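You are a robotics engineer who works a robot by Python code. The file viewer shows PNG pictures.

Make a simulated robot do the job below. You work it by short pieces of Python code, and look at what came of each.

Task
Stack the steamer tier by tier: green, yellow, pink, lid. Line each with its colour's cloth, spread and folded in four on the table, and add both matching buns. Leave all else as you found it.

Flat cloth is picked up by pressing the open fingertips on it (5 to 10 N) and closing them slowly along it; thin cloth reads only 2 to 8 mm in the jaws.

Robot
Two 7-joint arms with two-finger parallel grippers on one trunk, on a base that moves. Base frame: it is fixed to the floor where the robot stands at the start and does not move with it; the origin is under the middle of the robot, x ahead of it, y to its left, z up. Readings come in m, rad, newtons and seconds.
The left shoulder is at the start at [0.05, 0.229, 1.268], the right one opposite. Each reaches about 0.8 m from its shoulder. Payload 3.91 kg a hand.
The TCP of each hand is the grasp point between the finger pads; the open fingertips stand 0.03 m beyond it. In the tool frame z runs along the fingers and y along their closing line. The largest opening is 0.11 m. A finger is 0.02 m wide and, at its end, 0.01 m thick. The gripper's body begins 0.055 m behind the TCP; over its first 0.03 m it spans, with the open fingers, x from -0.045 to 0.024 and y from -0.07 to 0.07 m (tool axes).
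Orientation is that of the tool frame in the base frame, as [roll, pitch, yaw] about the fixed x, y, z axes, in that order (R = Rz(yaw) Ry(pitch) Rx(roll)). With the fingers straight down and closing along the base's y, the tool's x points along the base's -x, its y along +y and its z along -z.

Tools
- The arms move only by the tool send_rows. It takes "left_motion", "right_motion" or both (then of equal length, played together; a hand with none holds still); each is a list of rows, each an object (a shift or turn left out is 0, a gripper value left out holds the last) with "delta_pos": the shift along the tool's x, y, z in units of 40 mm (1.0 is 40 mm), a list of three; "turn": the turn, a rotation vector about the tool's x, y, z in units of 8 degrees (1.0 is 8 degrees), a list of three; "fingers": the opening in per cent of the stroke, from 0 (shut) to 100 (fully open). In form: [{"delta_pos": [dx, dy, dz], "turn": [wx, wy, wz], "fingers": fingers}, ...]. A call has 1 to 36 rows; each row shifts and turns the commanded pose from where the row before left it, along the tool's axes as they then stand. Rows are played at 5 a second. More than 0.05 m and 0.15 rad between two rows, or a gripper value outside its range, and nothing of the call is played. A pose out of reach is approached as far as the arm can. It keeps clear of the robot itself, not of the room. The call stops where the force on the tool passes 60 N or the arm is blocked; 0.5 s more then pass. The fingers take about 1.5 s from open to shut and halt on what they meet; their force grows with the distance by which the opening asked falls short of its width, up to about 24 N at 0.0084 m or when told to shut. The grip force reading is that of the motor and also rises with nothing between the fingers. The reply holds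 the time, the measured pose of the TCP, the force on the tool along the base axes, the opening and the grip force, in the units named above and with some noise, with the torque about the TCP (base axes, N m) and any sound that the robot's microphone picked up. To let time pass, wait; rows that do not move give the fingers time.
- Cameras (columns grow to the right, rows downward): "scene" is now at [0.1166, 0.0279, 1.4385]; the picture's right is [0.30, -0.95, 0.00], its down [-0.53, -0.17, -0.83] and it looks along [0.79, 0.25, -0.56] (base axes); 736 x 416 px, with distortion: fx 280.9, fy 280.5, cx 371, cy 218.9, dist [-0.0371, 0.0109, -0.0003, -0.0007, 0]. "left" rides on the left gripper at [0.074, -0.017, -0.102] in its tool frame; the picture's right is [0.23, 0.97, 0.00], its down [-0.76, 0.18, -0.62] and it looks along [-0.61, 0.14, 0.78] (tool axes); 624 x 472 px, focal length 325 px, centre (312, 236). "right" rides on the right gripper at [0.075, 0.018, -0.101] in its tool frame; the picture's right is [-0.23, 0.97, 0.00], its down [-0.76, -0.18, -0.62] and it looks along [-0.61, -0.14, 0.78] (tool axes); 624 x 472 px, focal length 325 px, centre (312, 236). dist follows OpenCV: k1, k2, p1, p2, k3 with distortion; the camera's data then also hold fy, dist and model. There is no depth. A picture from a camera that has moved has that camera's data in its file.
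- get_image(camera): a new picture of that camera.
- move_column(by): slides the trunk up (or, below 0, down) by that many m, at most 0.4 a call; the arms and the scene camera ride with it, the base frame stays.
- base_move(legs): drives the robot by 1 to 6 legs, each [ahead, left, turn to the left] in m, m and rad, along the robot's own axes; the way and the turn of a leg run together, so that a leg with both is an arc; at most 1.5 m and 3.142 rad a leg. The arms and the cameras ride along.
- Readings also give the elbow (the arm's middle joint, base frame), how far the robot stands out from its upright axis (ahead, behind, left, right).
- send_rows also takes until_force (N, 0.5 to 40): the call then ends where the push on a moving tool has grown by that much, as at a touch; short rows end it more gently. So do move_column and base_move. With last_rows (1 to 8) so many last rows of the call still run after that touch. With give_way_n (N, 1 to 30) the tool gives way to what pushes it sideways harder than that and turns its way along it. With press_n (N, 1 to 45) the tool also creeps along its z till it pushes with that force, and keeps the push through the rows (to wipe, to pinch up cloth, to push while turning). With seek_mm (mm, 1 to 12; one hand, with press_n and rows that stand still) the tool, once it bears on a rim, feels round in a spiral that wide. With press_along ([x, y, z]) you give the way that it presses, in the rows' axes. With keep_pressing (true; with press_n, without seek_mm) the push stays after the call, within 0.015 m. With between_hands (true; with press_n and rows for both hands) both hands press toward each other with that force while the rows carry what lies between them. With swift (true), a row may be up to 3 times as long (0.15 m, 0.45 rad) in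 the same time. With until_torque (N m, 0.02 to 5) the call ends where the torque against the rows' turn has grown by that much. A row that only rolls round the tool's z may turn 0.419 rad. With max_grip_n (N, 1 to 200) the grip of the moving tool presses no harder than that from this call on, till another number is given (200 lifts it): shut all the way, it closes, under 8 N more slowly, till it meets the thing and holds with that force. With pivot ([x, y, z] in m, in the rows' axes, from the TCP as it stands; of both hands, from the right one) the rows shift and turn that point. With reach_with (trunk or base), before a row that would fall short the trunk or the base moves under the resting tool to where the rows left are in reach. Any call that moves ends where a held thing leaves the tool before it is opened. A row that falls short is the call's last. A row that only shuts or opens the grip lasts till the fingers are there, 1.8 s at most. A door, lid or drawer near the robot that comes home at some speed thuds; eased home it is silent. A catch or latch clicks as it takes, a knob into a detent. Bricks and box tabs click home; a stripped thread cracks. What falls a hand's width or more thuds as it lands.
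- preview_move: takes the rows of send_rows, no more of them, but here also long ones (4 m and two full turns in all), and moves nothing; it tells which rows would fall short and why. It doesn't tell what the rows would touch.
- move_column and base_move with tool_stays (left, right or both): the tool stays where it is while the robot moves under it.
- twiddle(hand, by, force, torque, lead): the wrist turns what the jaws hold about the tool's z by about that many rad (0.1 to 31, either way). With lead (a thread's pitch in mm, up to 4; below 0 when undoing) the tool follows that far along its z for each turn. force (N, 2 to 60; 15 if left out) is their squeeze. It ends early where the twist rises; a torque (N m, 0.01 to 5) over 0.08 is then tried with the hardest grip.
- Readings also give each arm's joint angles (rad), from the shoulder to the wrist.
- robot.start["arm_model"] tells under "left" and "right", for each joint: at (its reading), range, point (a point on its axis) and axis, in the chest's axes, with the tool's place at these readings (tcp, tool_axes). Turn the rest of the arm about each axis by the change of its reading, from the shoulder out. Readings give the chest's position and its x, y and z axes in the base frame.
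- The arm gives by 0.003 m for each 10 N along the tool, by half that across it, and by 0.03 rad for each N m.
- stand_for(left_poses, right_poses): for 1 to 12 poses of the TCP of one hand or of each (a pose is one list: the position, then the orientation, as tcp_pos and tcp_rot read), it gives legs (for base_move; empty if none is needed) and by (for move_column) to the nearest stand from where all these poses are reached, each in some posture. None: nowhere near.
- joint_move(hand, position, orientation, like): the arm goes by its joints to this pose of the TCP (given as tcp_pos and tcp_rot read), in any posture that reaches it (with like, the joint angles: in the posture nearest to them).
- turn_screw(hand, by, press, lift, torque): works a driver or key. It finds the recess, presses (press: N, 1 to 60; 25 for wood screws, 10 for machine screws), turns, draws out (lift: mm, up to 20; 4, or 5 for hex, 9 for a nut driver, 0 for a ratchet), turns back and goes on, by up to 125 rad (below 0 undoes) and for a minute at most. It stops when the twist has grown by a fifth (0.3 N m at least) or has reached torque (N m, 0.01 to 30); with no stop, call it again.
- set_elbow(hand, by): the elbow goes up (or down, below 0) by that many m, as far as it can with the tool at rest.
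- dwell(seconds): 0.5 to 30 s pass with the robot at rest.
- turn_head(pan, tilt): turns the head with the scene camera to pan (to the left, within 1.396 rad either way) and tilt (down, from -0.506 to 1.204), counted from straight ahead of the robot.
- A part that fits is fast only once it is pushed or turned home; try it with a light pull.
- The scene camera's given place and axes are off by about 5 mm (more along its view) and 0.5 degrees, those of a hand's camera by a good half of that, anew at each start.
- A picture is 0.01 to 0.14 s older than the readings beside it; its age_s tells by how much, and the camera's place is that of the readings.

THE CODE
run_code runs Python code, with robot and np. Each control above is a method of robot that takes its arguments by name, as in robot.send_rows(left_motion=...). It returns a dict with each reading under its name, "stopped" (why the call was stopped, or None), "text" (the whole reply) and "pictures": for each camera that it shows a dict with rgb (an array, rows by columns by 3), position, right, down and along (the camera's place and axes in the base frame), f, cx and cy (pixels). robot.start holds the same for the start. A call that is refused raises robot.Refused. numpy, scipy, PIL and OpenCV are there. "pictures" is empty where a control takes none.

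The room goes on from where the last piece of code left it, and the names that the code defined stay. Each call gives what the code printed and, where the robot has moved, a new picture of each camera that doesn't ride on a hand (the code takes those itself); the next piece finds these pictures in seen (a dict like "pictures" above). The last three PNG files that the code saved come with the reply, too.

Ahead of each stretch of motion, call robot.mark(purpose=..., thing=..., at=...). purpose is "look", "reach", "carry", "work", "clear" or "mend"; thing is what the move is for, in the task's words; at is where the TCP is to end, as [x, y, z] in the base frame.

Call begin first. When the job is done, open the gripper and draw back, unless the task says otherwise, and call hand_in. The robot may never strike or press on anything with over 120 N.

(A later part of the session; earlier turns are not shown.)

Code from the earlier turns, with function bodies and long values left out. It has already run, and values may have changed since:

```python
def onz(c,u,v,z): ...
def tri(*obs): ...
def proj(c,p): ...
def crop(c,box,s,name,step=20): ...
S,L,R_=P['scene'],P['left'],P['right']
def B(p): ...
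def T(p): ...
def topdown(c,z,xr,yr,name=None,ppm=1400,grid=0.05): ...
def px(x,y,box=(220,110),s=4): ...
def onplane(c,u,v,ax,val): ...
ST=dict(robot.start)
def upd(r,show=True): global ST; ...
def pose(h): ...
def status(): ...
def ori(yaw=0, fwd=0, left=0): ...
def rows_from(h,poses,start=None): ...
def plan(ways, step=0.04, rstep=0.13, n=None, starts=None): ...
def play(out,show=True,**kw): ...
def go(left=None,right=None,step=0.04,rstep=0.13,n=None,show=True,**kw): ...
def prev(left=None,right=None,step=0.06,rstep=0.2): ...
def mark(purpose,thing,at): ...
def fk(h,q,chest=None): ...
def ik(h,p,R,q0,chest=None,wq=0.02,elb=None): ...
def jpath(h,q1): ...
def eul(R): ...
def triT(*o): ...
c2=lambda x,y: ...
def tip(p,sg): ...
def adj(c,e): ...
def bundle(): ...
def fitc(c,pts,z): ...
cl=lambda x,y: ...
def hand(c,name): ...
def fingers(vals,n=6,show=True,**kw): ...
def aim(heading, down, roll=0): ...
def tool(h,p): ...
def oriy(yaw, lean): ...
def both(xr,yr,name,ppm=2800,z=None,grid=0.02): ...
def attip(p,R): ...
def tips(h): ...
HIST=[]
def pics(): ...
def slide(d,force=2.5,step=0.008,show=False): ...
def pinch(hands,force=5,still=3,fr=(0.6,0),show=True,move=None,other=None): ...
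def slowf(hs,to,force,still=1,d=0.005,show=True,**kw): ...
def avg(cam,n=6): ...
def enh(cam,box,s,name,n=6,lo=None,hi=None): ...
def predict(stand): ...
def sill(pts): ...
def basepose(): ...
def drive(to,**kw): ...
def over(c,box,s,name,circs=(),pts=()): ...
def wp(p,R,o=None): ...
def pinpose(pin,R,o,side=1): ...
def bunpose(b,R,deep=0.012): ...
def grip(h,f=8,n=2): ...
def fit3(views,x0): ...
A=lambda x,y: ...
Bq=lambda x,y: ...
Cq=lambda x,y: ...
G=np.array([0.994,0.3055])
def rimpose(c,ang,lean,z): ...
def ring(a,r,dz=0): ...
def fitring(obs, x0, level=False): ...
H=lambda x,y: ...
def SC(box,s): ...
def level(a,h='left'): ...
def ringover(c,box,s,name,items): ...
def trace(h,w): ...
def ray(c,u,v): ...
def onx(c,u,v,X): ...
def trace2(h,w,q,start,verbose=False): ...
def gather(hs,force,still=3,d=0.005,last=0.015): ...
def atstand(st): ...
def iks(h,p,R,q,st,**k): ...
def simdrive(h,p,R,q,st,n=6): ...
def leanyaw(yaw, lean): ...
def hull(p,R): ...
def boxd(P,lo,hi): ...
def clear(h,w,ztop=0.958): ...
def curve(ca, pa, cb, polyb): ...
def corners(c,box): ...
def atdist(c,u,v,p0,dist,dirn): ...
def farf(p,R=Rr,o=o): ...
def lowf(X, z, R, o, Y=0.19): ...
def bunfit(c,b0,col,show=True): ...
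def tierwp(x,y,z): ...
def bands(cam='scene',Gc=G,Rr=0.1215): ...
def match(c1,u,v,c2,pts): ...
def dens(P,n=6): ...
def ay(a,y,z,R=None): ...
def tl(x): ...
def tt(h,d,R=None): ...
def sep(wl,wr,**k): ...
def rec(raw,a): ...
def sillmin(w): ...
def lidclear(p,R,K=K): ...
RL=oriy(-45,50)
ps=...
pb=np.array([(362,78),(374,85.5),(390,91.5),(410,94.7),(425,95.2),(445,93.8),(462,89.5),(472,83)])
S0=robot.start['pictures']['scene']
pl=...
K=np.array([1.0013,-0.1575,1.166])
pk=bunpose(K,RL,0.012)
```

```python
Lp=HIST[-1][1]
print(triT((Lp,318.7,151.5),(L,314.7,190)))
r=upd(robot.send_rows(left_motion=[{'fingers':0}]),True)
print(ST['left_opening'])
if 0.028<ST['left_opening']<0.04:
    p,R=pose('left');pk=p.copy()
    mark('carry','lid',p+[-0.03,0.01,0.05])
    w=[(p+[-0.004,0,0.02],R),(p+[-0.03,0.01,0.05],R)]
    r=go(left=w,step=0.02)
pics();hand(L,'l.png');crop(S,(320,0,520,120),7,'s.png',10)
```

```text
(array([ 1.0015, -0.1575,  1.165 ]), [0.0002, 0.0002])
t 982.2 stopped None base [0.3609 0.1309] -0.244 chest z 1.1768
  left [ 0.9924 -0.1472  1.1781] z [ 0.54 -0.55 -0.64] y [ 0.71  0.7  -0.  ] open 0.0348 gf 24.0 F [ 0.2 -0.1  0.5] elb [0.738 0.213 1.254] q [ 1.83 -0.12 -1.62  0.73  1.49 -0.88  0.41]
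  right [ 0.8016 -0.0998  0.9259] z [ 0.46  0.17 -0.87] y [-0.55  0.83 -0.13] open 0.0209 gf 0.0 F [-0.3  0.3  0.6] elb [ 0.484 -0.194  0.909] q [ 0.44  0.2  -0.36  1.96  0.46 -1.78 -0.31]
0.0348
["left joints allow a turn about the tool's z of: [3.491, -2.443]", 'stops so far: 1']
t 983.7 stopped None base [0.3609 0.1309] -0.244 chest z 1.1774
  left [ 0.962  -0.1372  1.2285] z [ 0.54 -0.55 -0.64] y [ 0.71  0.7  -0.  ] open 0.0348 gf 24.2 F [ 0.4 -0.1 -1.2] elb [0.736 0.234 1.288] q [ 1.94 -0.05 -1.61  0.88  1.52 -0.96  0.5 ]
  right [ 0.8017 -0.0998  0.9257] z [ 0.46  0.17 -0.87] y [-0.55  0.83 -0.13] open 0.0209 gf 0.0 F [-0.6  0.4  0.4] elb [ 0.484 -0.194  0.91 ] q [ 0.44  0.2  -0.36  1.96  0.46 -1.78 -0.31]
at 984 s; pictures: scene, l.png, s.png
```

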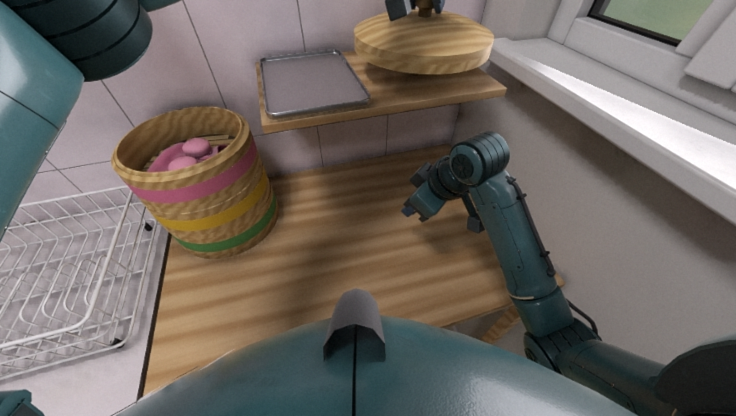

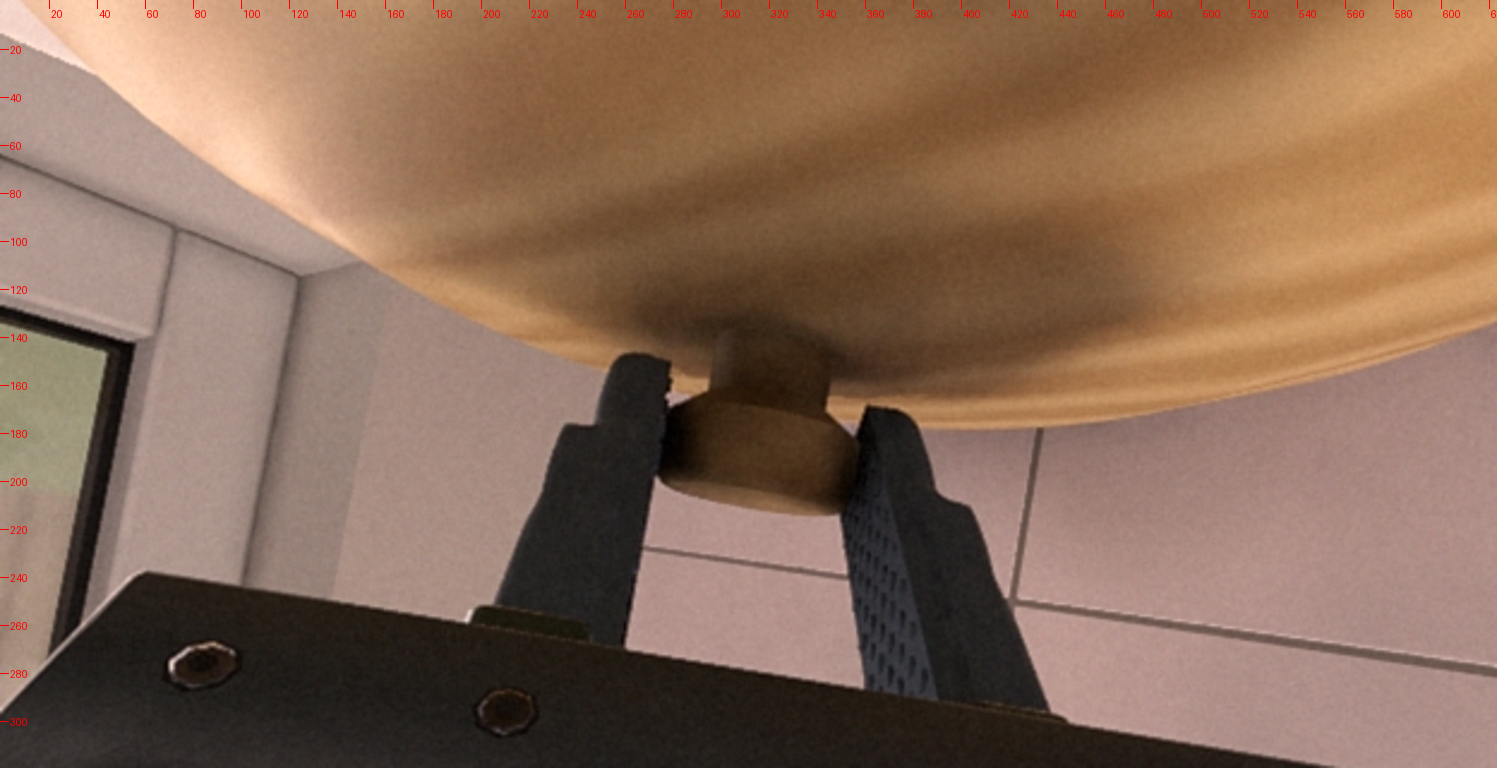

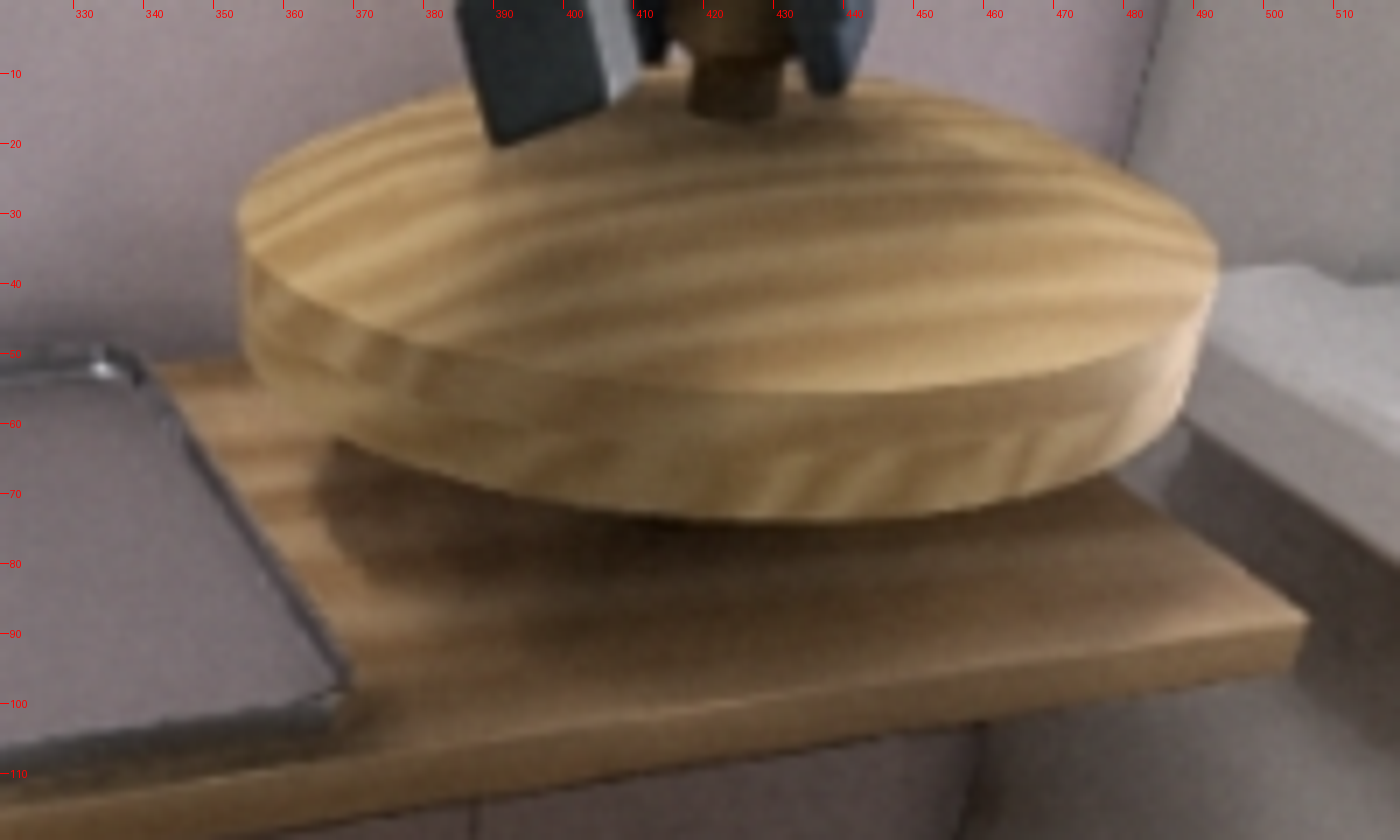

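```python
a=np.array([G[0],G[1],1.036,0,0])
ringover(S,(100,95,290,265),6,'s.png',[(a,0.106,0,'cyan'),(a,0.1215,-0.008,'red'),(a,0.113,0,'lime')])
for i in range(-6,0): print(i,T(HIST[i][1]['position']))
Lq=[h[1] for h in HIST[-6:] if T(h[1]['position'])[1]>0.2][-1]
ringover(Lq,(180,0,540,230),4,'l.png',[(a,0.106,0,'cyan'),(a,0.1215,-0.008,'red'),(a,0.113,0,'lime')])
```

```text
-6 [0.9526 0.0793 1.1873]
-5 [0.8494 0.3387 1.1016]
-4 [0.8293 0.3266 1.2483]
-3 [0.8293 0.3266 1.2483]
-2 [ 0.8571 -0.0455  1.221 ]
-1 [ 0.8893 -0.0701  1.1898]
at 984 s; pictures: s.png, l.png
```

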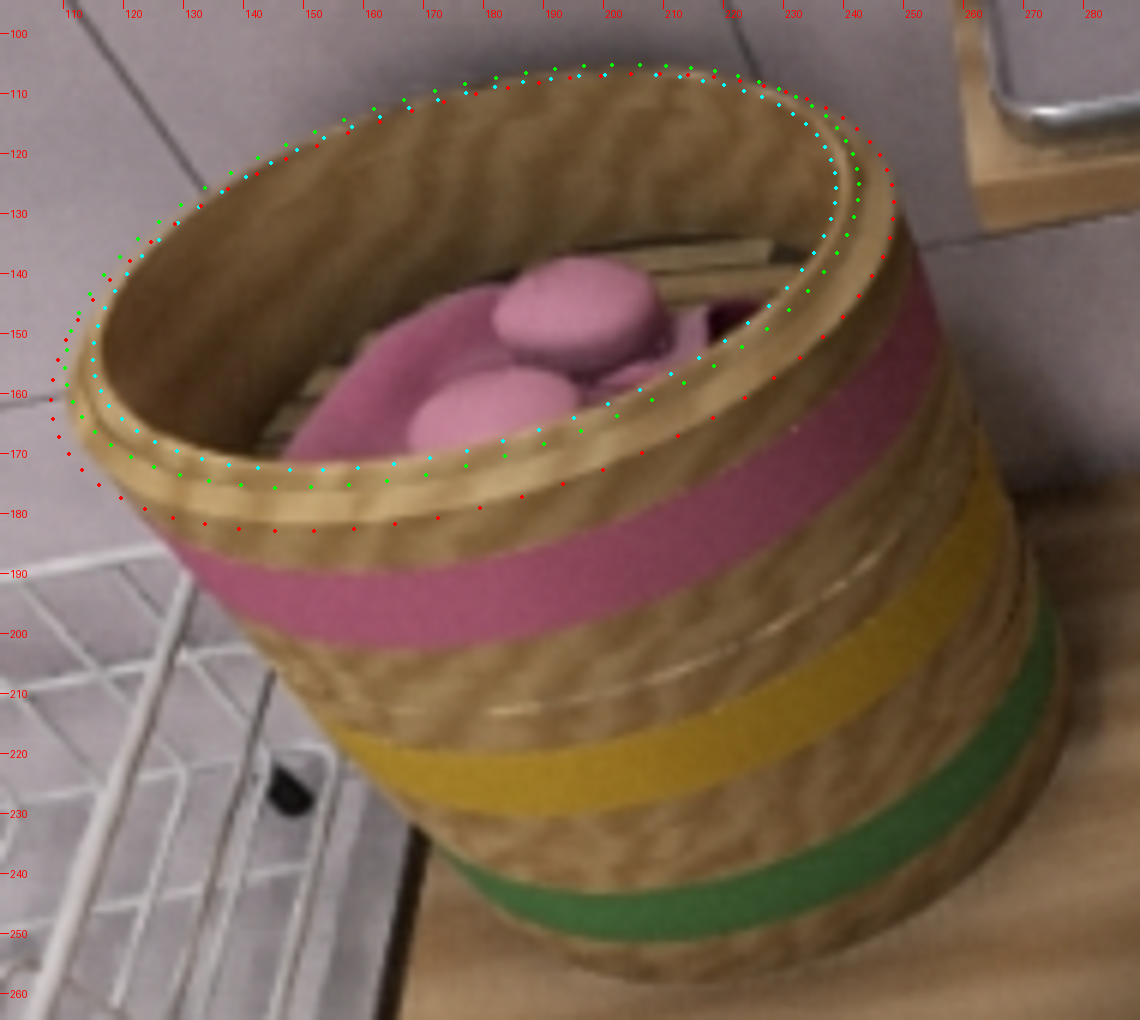

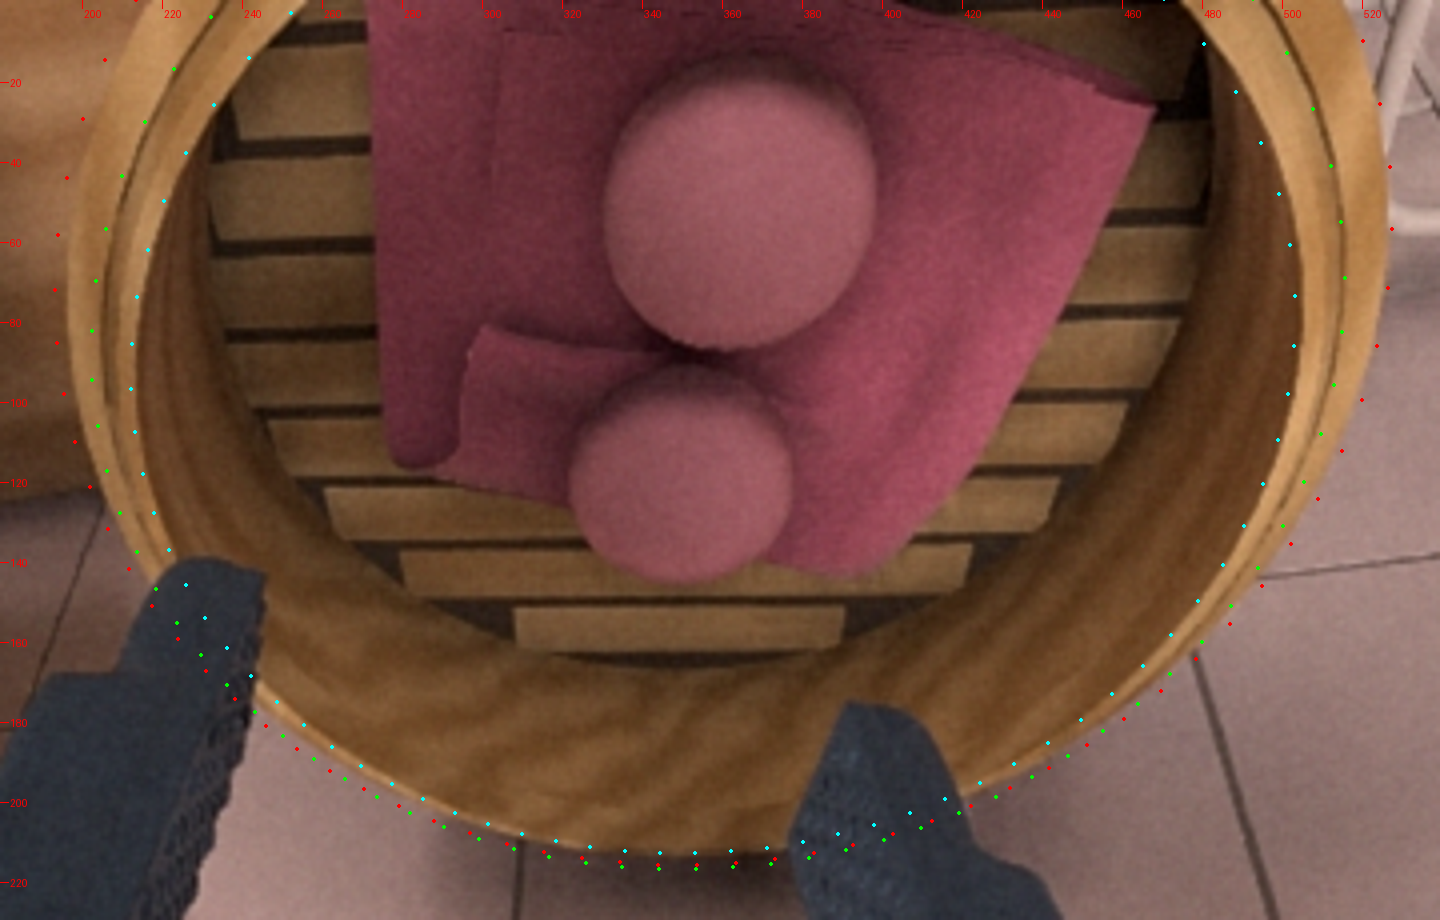

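```python
kt=RL.T@(np.array([1.0015,-0.1575,1.165])-pk)   # knob centre in the tool frame
print(kt)
def atk(k,yaw): 
    R=oriy(yaw,50);return (np.array(k)-R@kt,R)
GL=np.array([0.993,0.306])
w=[atk([0.955,0.05,1.215],-36),atk([0.965,0.285,1.195],-22),atk([0.991,0.306,1.124],-18)]
trace('left',w);clear('left',w,1.036);prev(left=w)
m=[]
for p_,R__,o_ in plan({'left':w},step=0.01)['left']:
    k=p_+R__@kt;P=ring(np.r_[k[:2],k[2]-0.072,0,0],0.1215)
    m.append((boxd(P,(0.877,-0.4,1.075),(1.2,0.144,1.105)),1.12-P[:,0].max()))
print(np.min(m,0))
if np.min(m,0)[0]>0.015:
    mark('carry','lid',atk([GL[0],GL[1],1.10],-18)[0])
    r=go(left=w,step=0.035)
    pics();hand(L,'l.png');crop(S,(80,40,290,265),5,'s.png',10)
```

```text
[ 0.0012 -0.0008  0.0189]
left sill 0.388 err 0.0 0.0 end q [ 2.    1.21 -1.81  1.92  1.19 -0.98  0.78] elbow [0.648 0.585 1.226] wrist [0.84  0.356 1.259]
left shelf, stack, back wall, right wall [0.106 0.087 0.127 0.208]
every row is in reach
[0.0232 0.0075]
["left joints allow a turn about the tool's z of: [3.84, -2.269]", 'stops so far: 1']
t 987.5 stopped None base [0.3608 0.1309] -0.244 chest z 1.177
  left [0.9777 0.311  1.1363] z [ 0.73 -0.24 -0.64] y [ 0.31  0.95 -0.  ] open 0.0348 gf 23.7 F [ 0.7 -0.1 -0.8] elb [0.648 0.586 1.223] q [ 1.99  1.22 -1.8   1.92  1.19 -0.98  0.77]
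  right [ 0.8017 -0.0998  0.9259] z [ 0.46  0.17 -0.87] y [-0.55  0.83 -0.13] open 0.0209 gf 0.1 F [-0.7  0.3  0.3] elb [ 0.484 -0.194  0.909] q [ 0.44  0.2  -0.36  1.96  0.46 -1.78 -0.31]
at 988 s; pictures: scene, l.png, s.png
```

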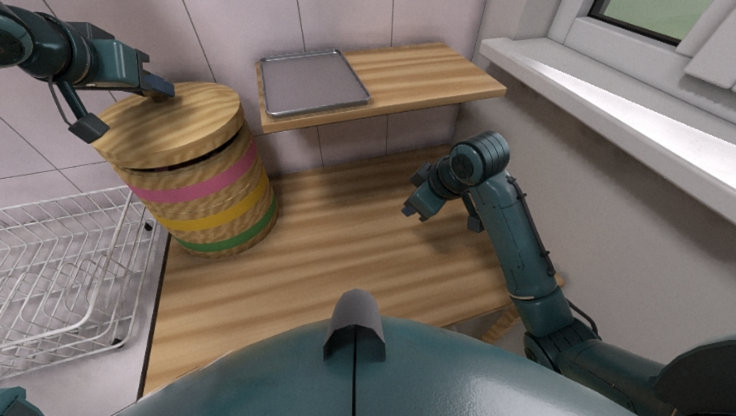

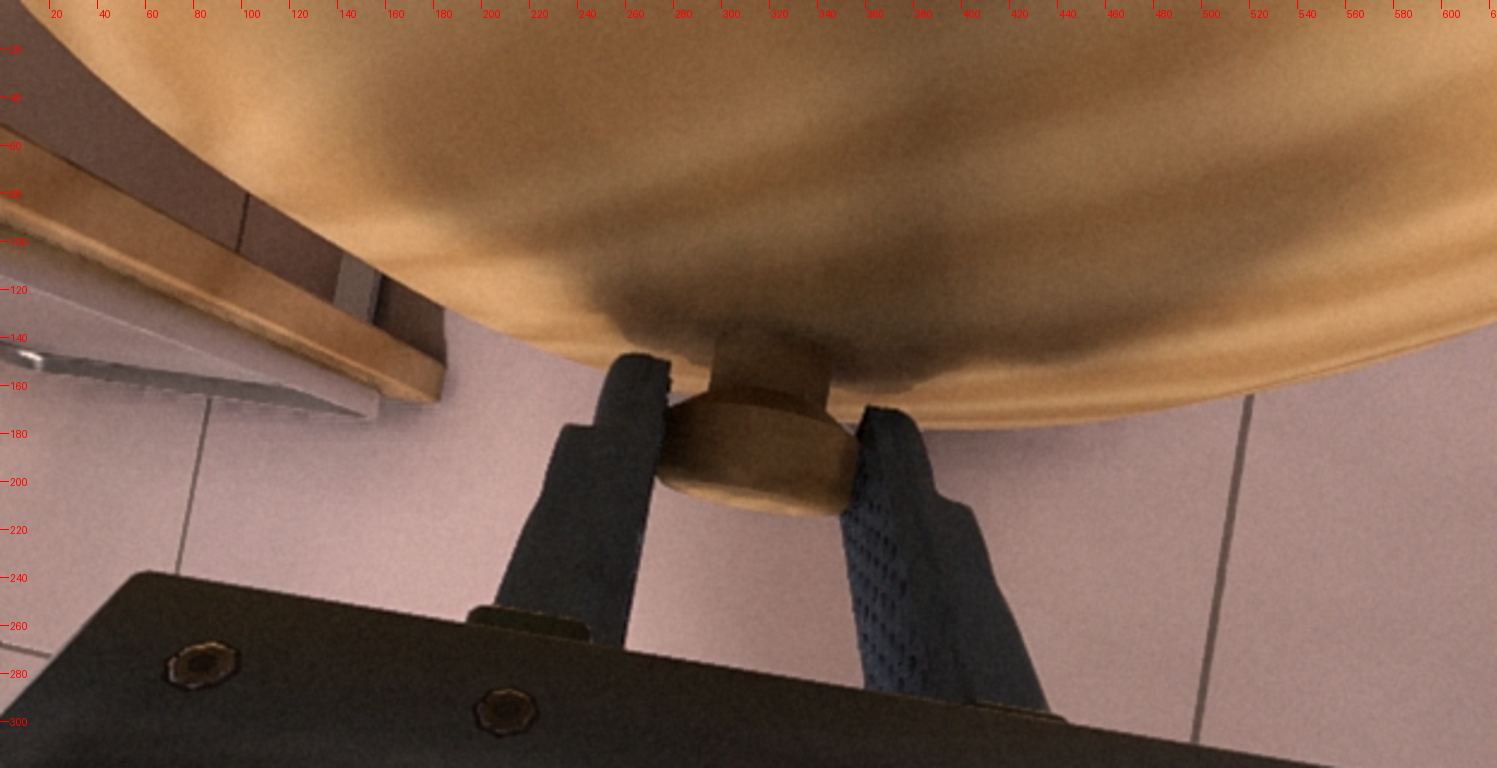

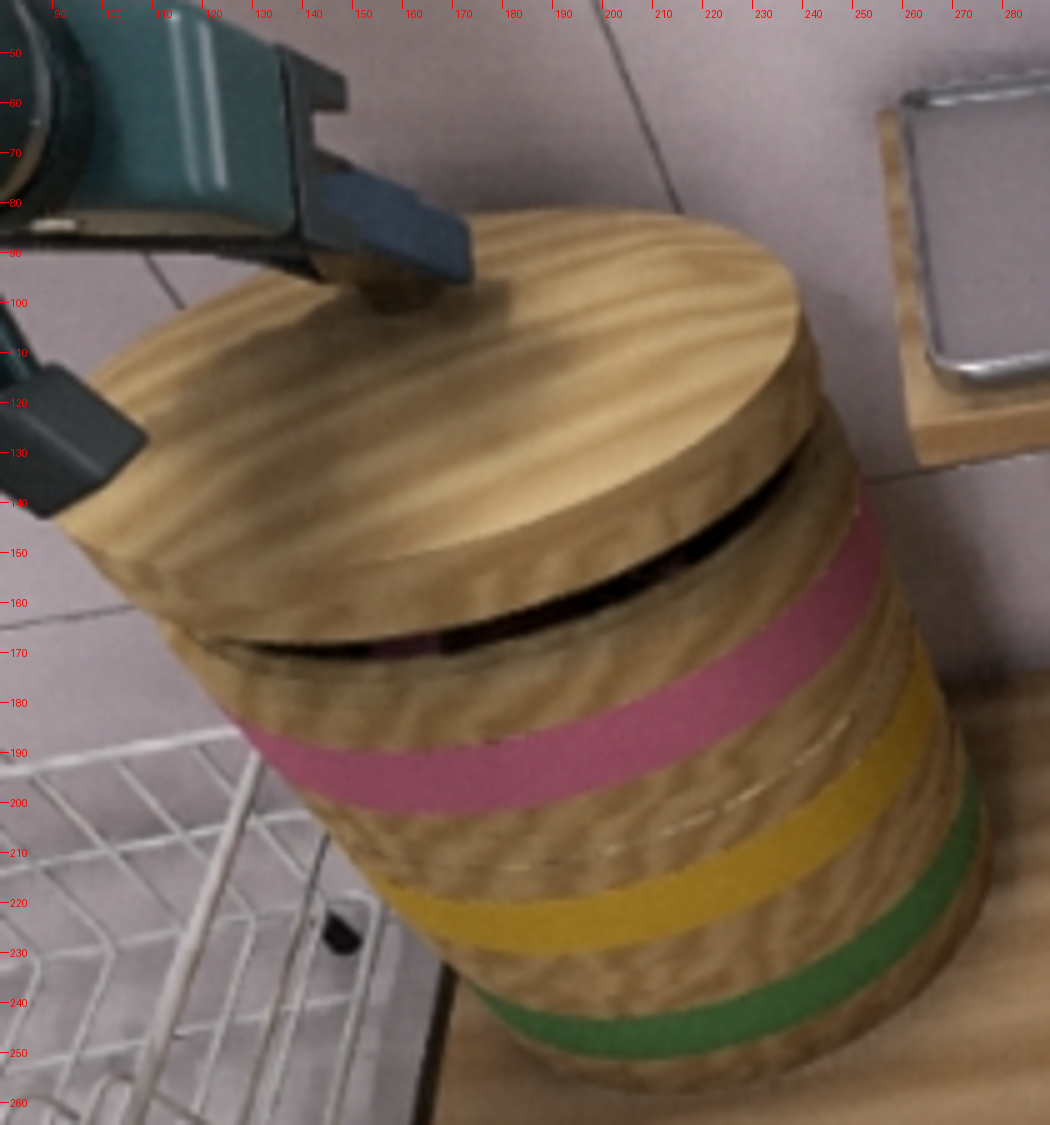

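```python
A=avg('scene',10);Sa=dict(S);Sa['rgb']=np.clip(A*1.5,0,255).astype(np.uint8)
p,R=pose('left');k=p+R@kt;print(k)
al=np.r_[k[:2],k[2]-0.072,0,0]
ringover(Sa,(85,80,265,205),8,'s.png',[(al,0.1205,0,'cyan'),(al,0.1205,0.029,'cyan'),(np.r_[GL,1.028,0,0],0.1205,0,'red')])
crop(Sa,(85,80,265,205),8,'s2.png',10)
```

```text
[0.9906 0.3059 1.1233]
at 988 s; pictures: s.png, s2.png
```

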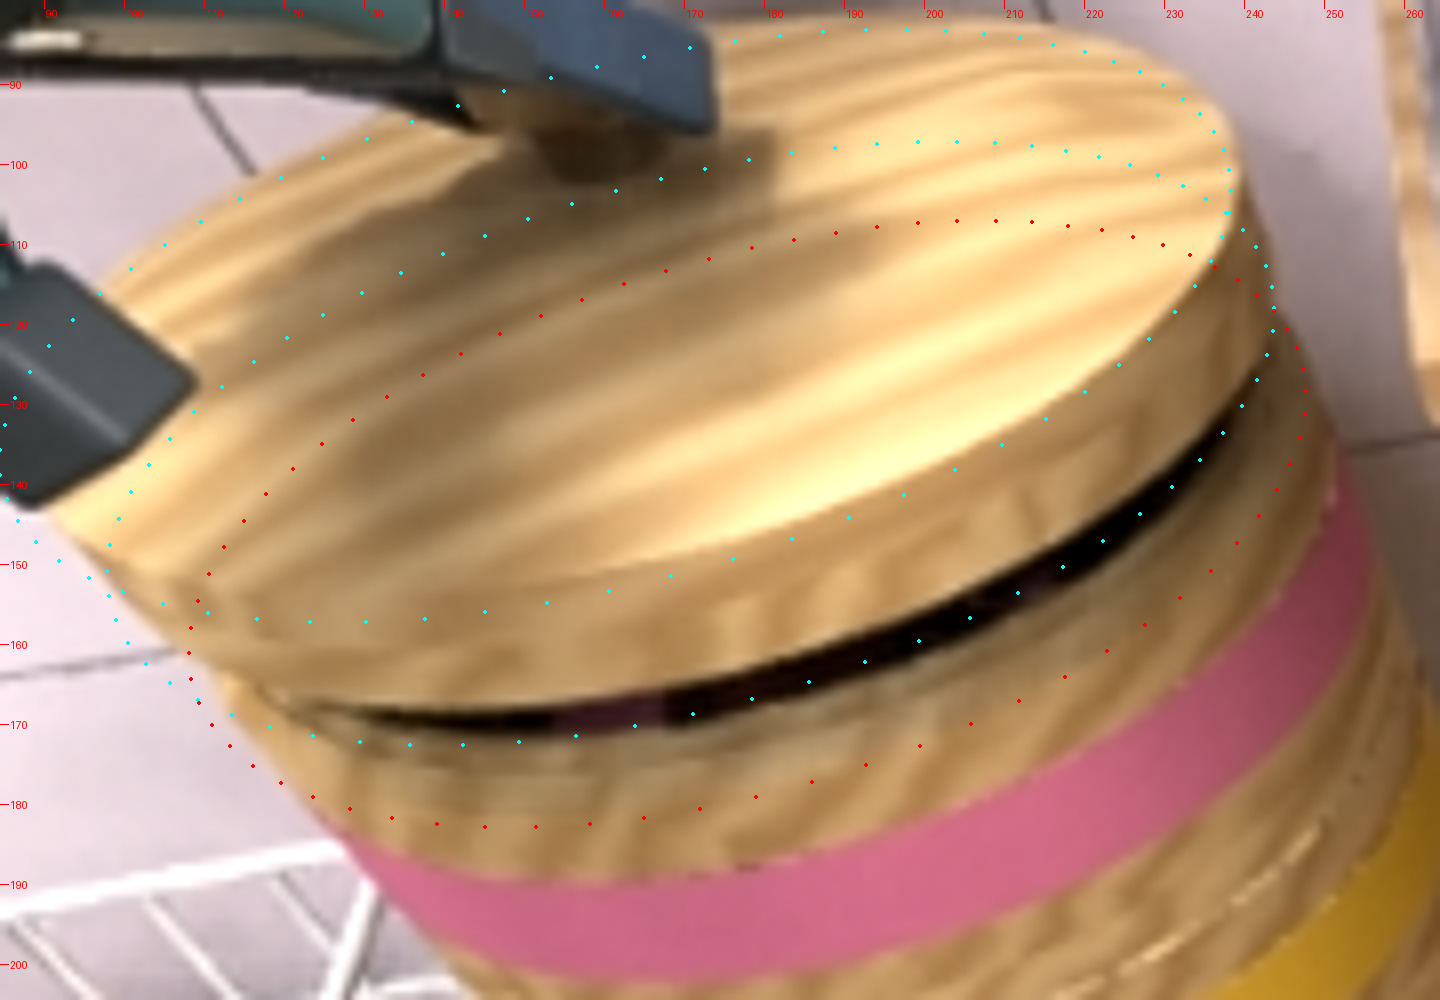

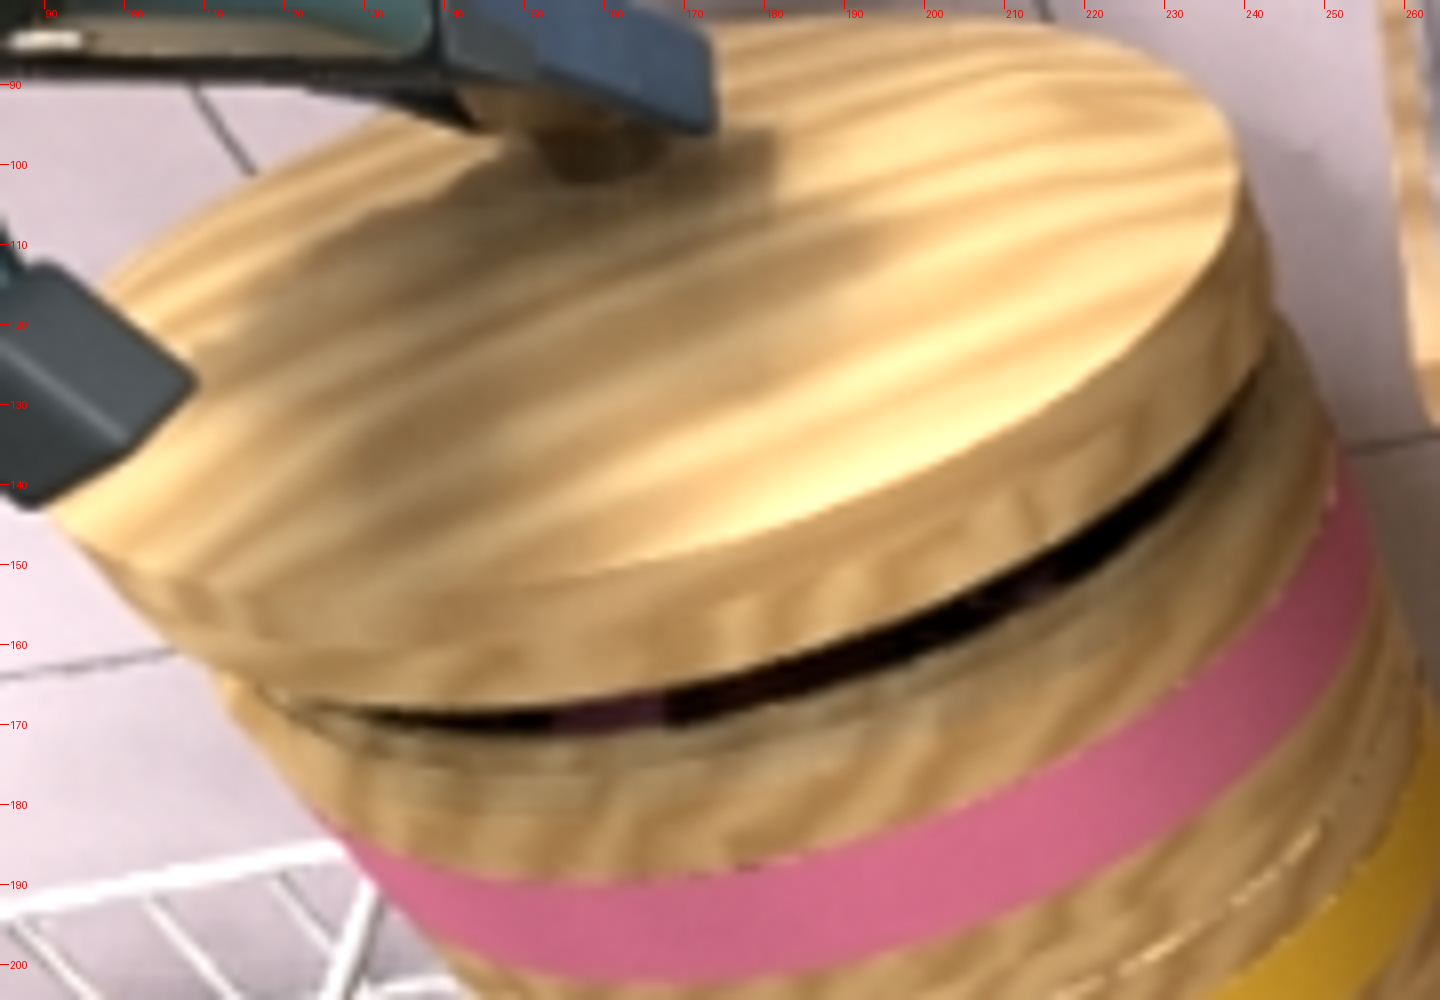

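```python
lb=np.array([(110,161.5),(118,165.5),(128,167.5),(140,168),(155,167),(170,164.8),(185,161),(200,155.5),(215,148),(228,139.5),(238,130),(243,121)])
lt=np.array([(93,145.5),(102,150),(150,152.5),(165,149.5),(180,145),(195,139),(210,132),(222,124),(232,115),(238,106),(239.2,100)])
ts=np.array([(65,395),(80,440),(130,490),(200,515),(280,522),(400,511),(500,490),(600,459),(700,414),(780,366),(850,301),(888,240),(895,200)])/6+[99.5,94.5]
Sq=HIST[-1][0]
for r_ in(0.119,0.1205):
    print('lid',*fitring([(S,lb,r_,0,1),(S,lt,r_,0.028,1)],[0.99,0.306,1.05],True))
    print('lidb',*fitring([(S,lb,r_,0,1)],[0.99,0.306,1.05],True))
    print('lid tilt',*fitring([(S,lb,r_,0,1),(S,lt,r_,0.028,1)],[0.99,0.306,1.05,0,0],False))
    print('tier',*fitring([(Sq,ts,r_,0,1)],[0.99,0.306,1.03],True))
print(T(Sq['position']),T(S['position']))
Sb=dict(Sq);Sb['rgb']=np.clip(Sq['rgb']*1.5,0,255).astype(np.uint8);crop(Sb,(85,80,265,205),8,'s2.png',10)
```

```text
lid [0.9931 0.3025 1.0558] [-1.5 -0.  -0.2 -0.7 -0.9 -0.4 -0.1 -0.2 -0.5 -0.2  0.1 -0.1  1.1  0.9
  1.6  1.3  0.5 -0.3 -0.  -0.6 -0.5  0.3  0.8]
lidb [0.9947 0.3027 1.055 ] [-0.6  0.7  0.5 -0.1 -0.5 -0.   0.2  0.  -0.3 -0.1  0.3 -0. ]
lid tilt [ 0.9871  0.2988  1.0635 -0.0003 -0.0347] [-1.   0.4  0.1 -0.6 -1.1 -0.7 -0.4 -0.4 -0.4  0.2  0.7 -0.1  0.6  0.9
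  1.1  0.7  0.1 -0.5  0.1 -0.   0.3  0.6 -0.3]
tier [0.9911 0.3021 1.0314] [-0.7 -0.8  1.4  1.7  0.8 -0.8 -1.2 -0.9 -0.8 -0.  -0.1  0.4  0.3]
lid [0.9994 0.3049 1.0528] [-1.5  0.  -0.  -0.5 -0.7 -0.2  0.1 -0.  -0.3 -0.   0.3 -0.   0.9  0.7
  1.5  1.1  0.4 -0.5 -0.2 -0.7 -0.7  0.1  0.6]
lidb [1.0014 0.3052 1.0516] [-0.6  0.7  0.5 -0.1 -0.5 -0.   0.2  0.  -0.3 -0.1  0.3 -0. ]
lid tilt [ 0.9944  0.3016  1.0591 -0.0034 -0.0284] [-1.   0.4  0.1 -0.6 -1.  -0.5 -0.2 -0.2 -0.2  0.3  0.8 -0.1  0.6  0.6
  0.9  0.6  0.  -0.6  0.  -0.2  0.1  0.4 -0.4]
tier [0.9979 0.3046 1.0277] [-0.7 -0.8  1.4  1.7  0.8 -0.8 -1.2 -1.  -0.8 -0.  -0.1  0.4  0.3]
[0.4593 0.1    1.3272] [0.4592 0.1002 1.3268]
at 988 s; pictures: s2.png
```

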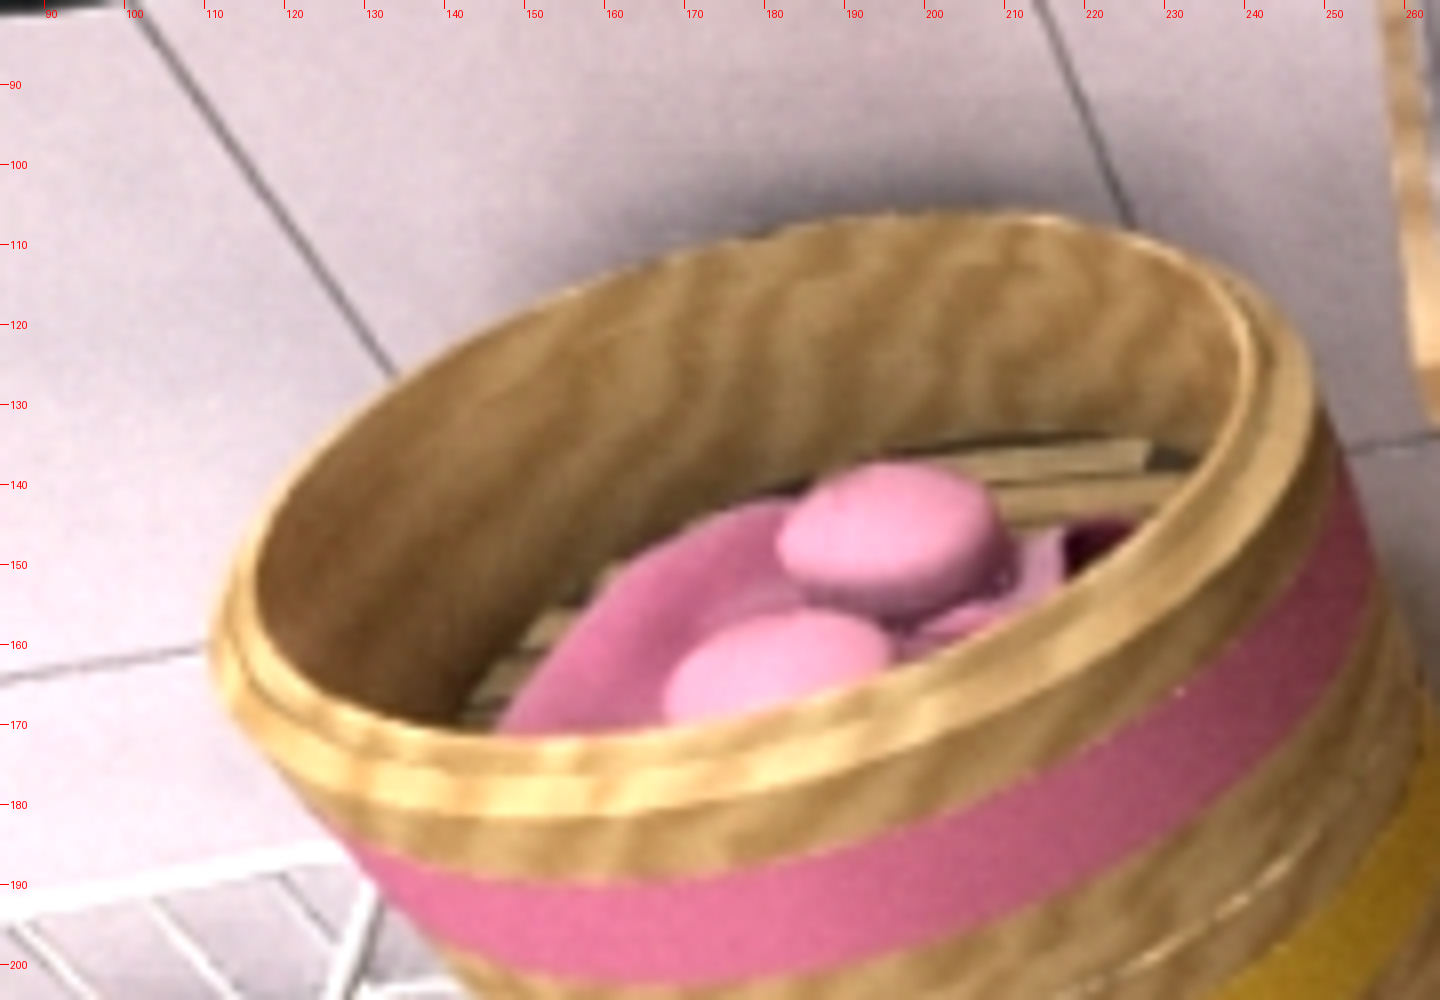

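```python
p,R=pose('left')
mark('carry','lid',p+[-0.0005,0,-0.024])
r=go(left=[(p+[-0.0005,0,-0.008],R),(p+[-0.0005,0,-0.032],R)],step=0.003,until_force=4)
p2,R2=pose('left');print(p2-p,p2+R2@kt,[l for l in r['text'].split('\n') if 'torque' in l or 'sound' in l])
pics();A=avg('scene',10);Sa=dict(S);Sa['rgb']=np.clip(A*1.5,0,255).astype(np.uint8);crop(Sa,(85,80,265,205),8,'s2.png',10);hand(L,'l.png')
```

```text
["left joints allow a turn about the tool's z of: [4.014, -2.094]", 'stops so far: 1']
t 990.2 stopped None base [0.3609 0.1309] -0.244 chest z 1.1772
  left [0.978  0.3112 1.1064] z [ 0.73 -0.24 -0.64] y [ 0.31  0.95 -0.  ] open 0.0348 gf 23.4 F [0.8 0.3 2. ] elb [0.646 0.587 1.218] q [ 1.96  1.23 -1.86  1.94  1.11 -0.92  0.83]
  right [ 0.8016 -0.0998  0.926 ] z [ 0.46  0.17 -0.87] y [-0.55  0.83 -0.13] open 0.0209 gf 0.0 F [-0.6  0.4  0.5] elb [ 0.484 -0.194  0.91 ] q [ 0.44  0.2  -0.36  1.96  0.46 -1.78 -0.31]
[ 0.0003  0.0002 -0.0299] [0.9908 0.3062 1.0934] []
at 990 s; pictures: scene, s2.png, l.png
```

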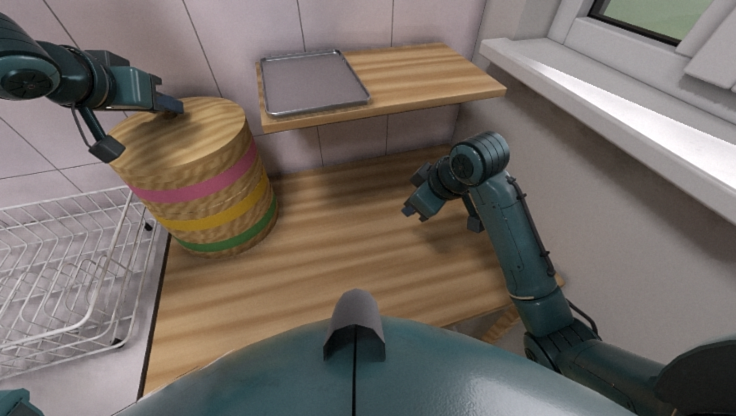

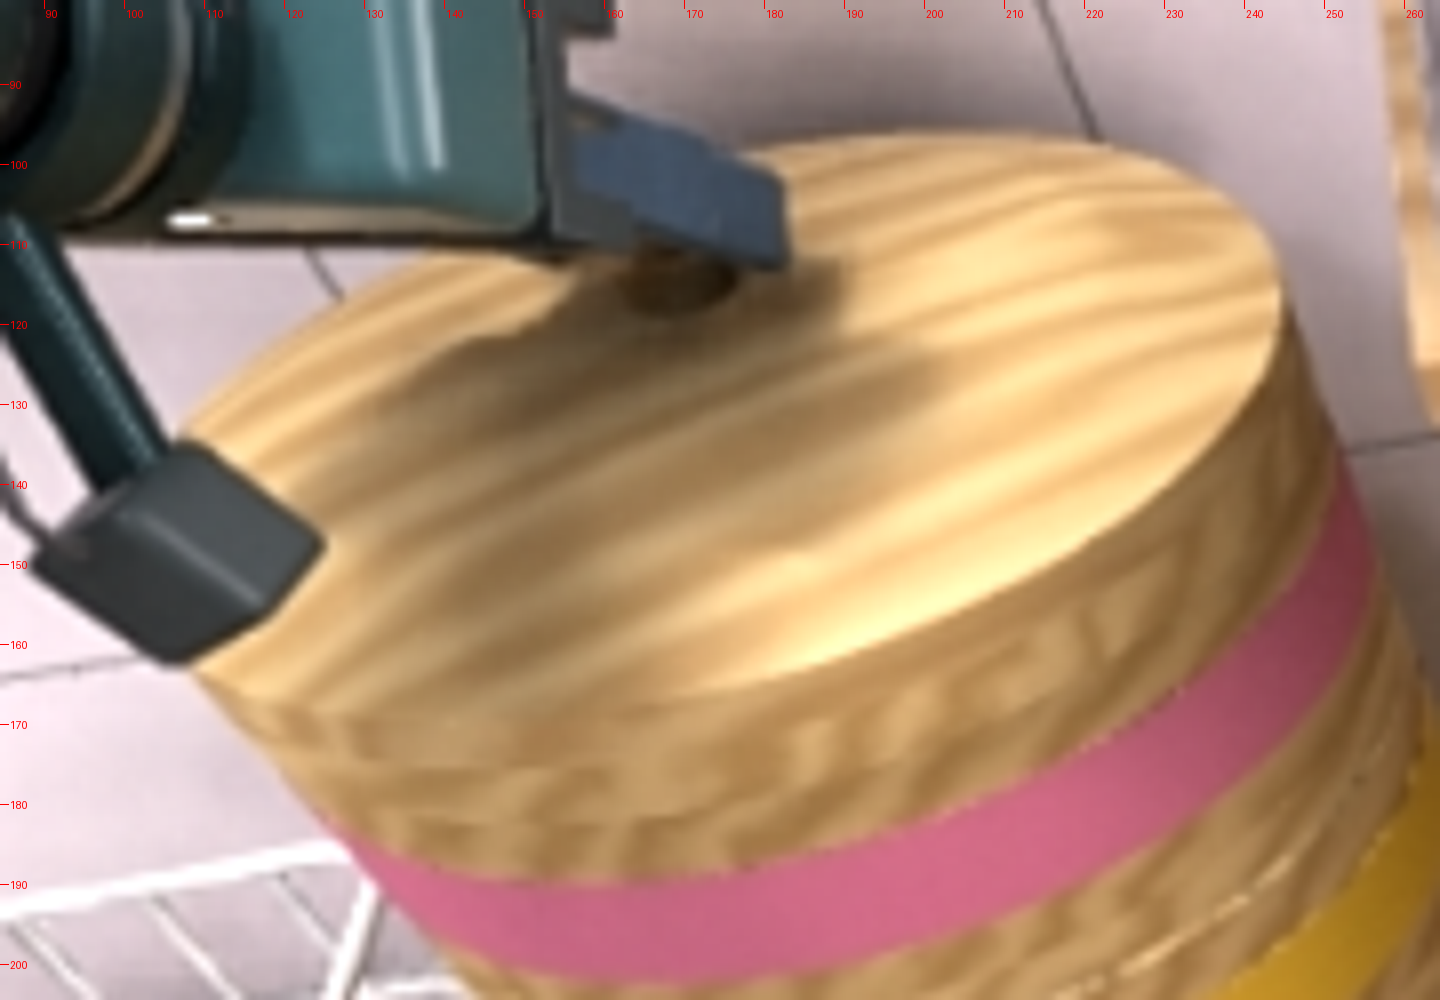

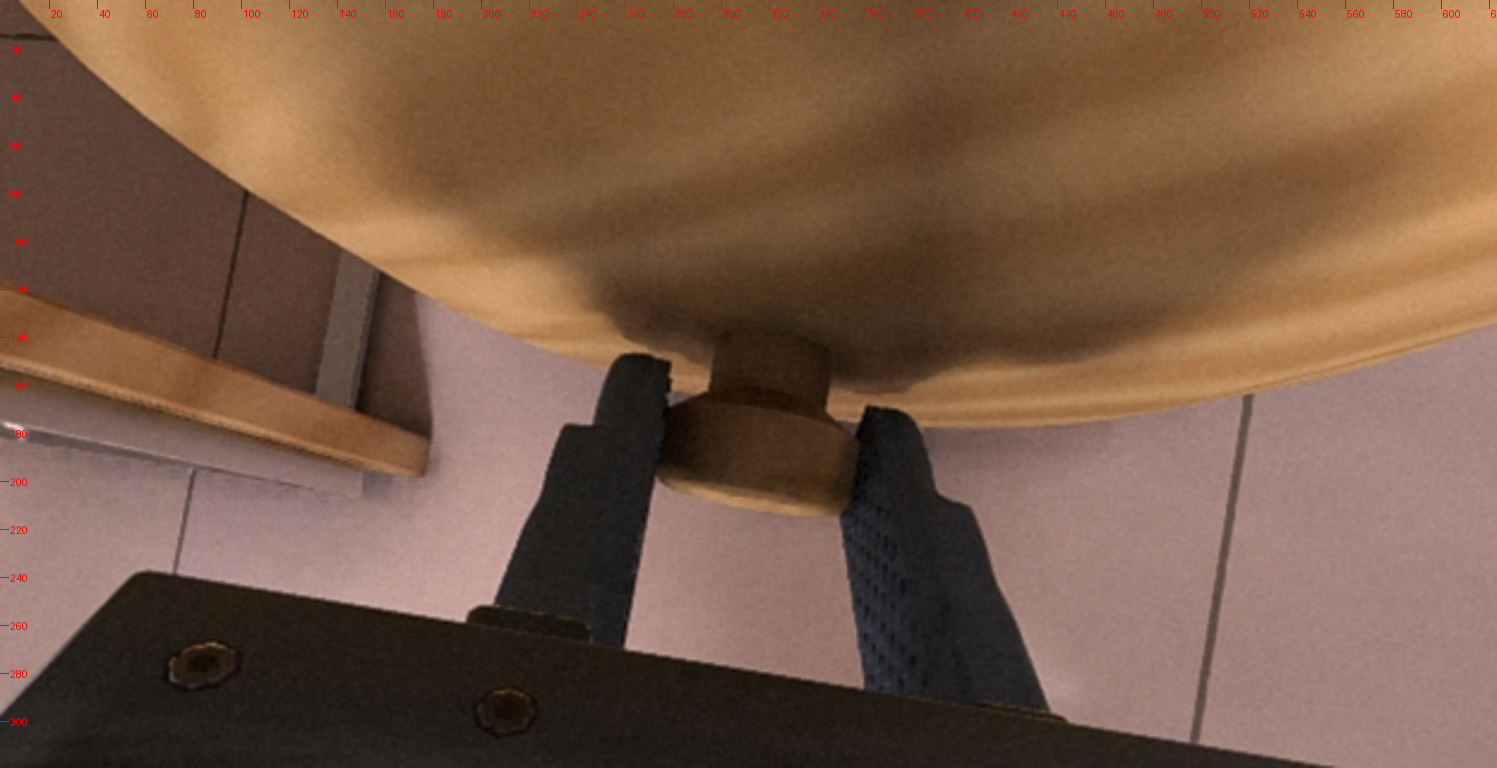

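```python
p,R=pose('left')
mark('work','lid',p+[0,0,-0.002])
r=go(left=[(p+[0,0,-0.006],R)],step=0.0015,until_force=6)
p2,R2=pose('left');print(p2-p,p2+R2@kt);print(r['text'])
pics();A=avg('scene',10);Sa=dict(S);Sa['rgb']=np.clip(A*1.5,0,255).astype(np.uint8);crop(Sa,(85,80,265,205),8,'s2.png',10)
```

```text
["left joints allow a turn about the tool's z of: [4.014, -2.269]", 'stops so far: 1', "stopped in row 5 (left hand): the force on the tool changed by as much as was asked; the commanded pose now lies on the row's line, as far along as the tool got"]
t 991.8 stopped stopped in row 5 (left hand): the force on the tool changed by as much as was asked; the commanded pose now lies on the row's line, as far along as the tool got base [0.3608 0.1309] -0.244 chest z 1.1771
  left [0.978  0.3112 1.1063] z [ 0.73 -0.24 -0.64] y [0.31 0.95 0.  ] open 0.0348 gf 23.8 F [ 0.6 -0.   1.2] elb [0.646 0.587 1.217] q [ 1.95  1.23 -1.86  1.94  1.11 -0.91  0.83]
  right [ 0.8015 -0.0998  0.9259] z [ 0.46  0.17 -0.87] y [-0.55  0.83 -0.13] open 0.0209 gf 0.1 F [-0.7  0.5  0.6] elb [ 0.484 -0.194  0.909] q [ 0.44  0.2  -0.36  1.96  0.46 -1.78 -0.31]
[ 0.      0.     -0.0001] [0.9909 0.3062 1.0933]
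clock: 991.8
left_tcp_pos: [0.8839, 0.5216, 1.1063]
left_tcp_rot: [3.141, 0.881, 3.049]
left_wrist_force: [0.6, 0.1, 1.2]
left_moment: [0.0, 0.12, -0.05]
left_opening: 0.0348
left_gripper_force: 23.8
left_joint angles: [1.953, 1.229, -1.859, 1.943, 1.107, -0.913, 0.833]
left_elbow: [0.4989, 0.7168, 1.2171]
right_tcp_pos: [0.8036, 0.0815, 0.9259]
right_tcp_rot: [-2.996, 0.489, -2.262]
right_wrist_force: [-0.8, 0.3, 0.6]
right_moment: [-0.04, -0.04, -0.09]
right_opening: 0.0209
right_gripper_force: 0.1
right_joint angles: [0.443, 0.199, -0.358, 1.963, 0.459, -1.775, -0.307]
right_elbow: [0.5152, -0.0809, 0.9089]
left joints allow a turn about the tool's z of: [4.014, -2.269]
trunk travel left (down, up): [-0.397, 0.106]
robot x, y, heading: [0.3225, 0.2081, -0.019]
stands out: [0.58, 0.3, 0.58, 0.34]
chest position: [0.323, 0.2063, 1.1771]
chest axes: [[0.9998, -0.0212, 0.0], [0.0212, 0.9998, 0.0], [0.0, 0.0, 1.0]]
head pan, tilt: [-0.051, 0.852]
stops so far: 1
stopped in row 5 (left hand): the force on the tool changed by as much as was asked; the commanded pose now lies on the row's line, as far along as the tool got
at 992 s; pictures: scene, s2.png
```

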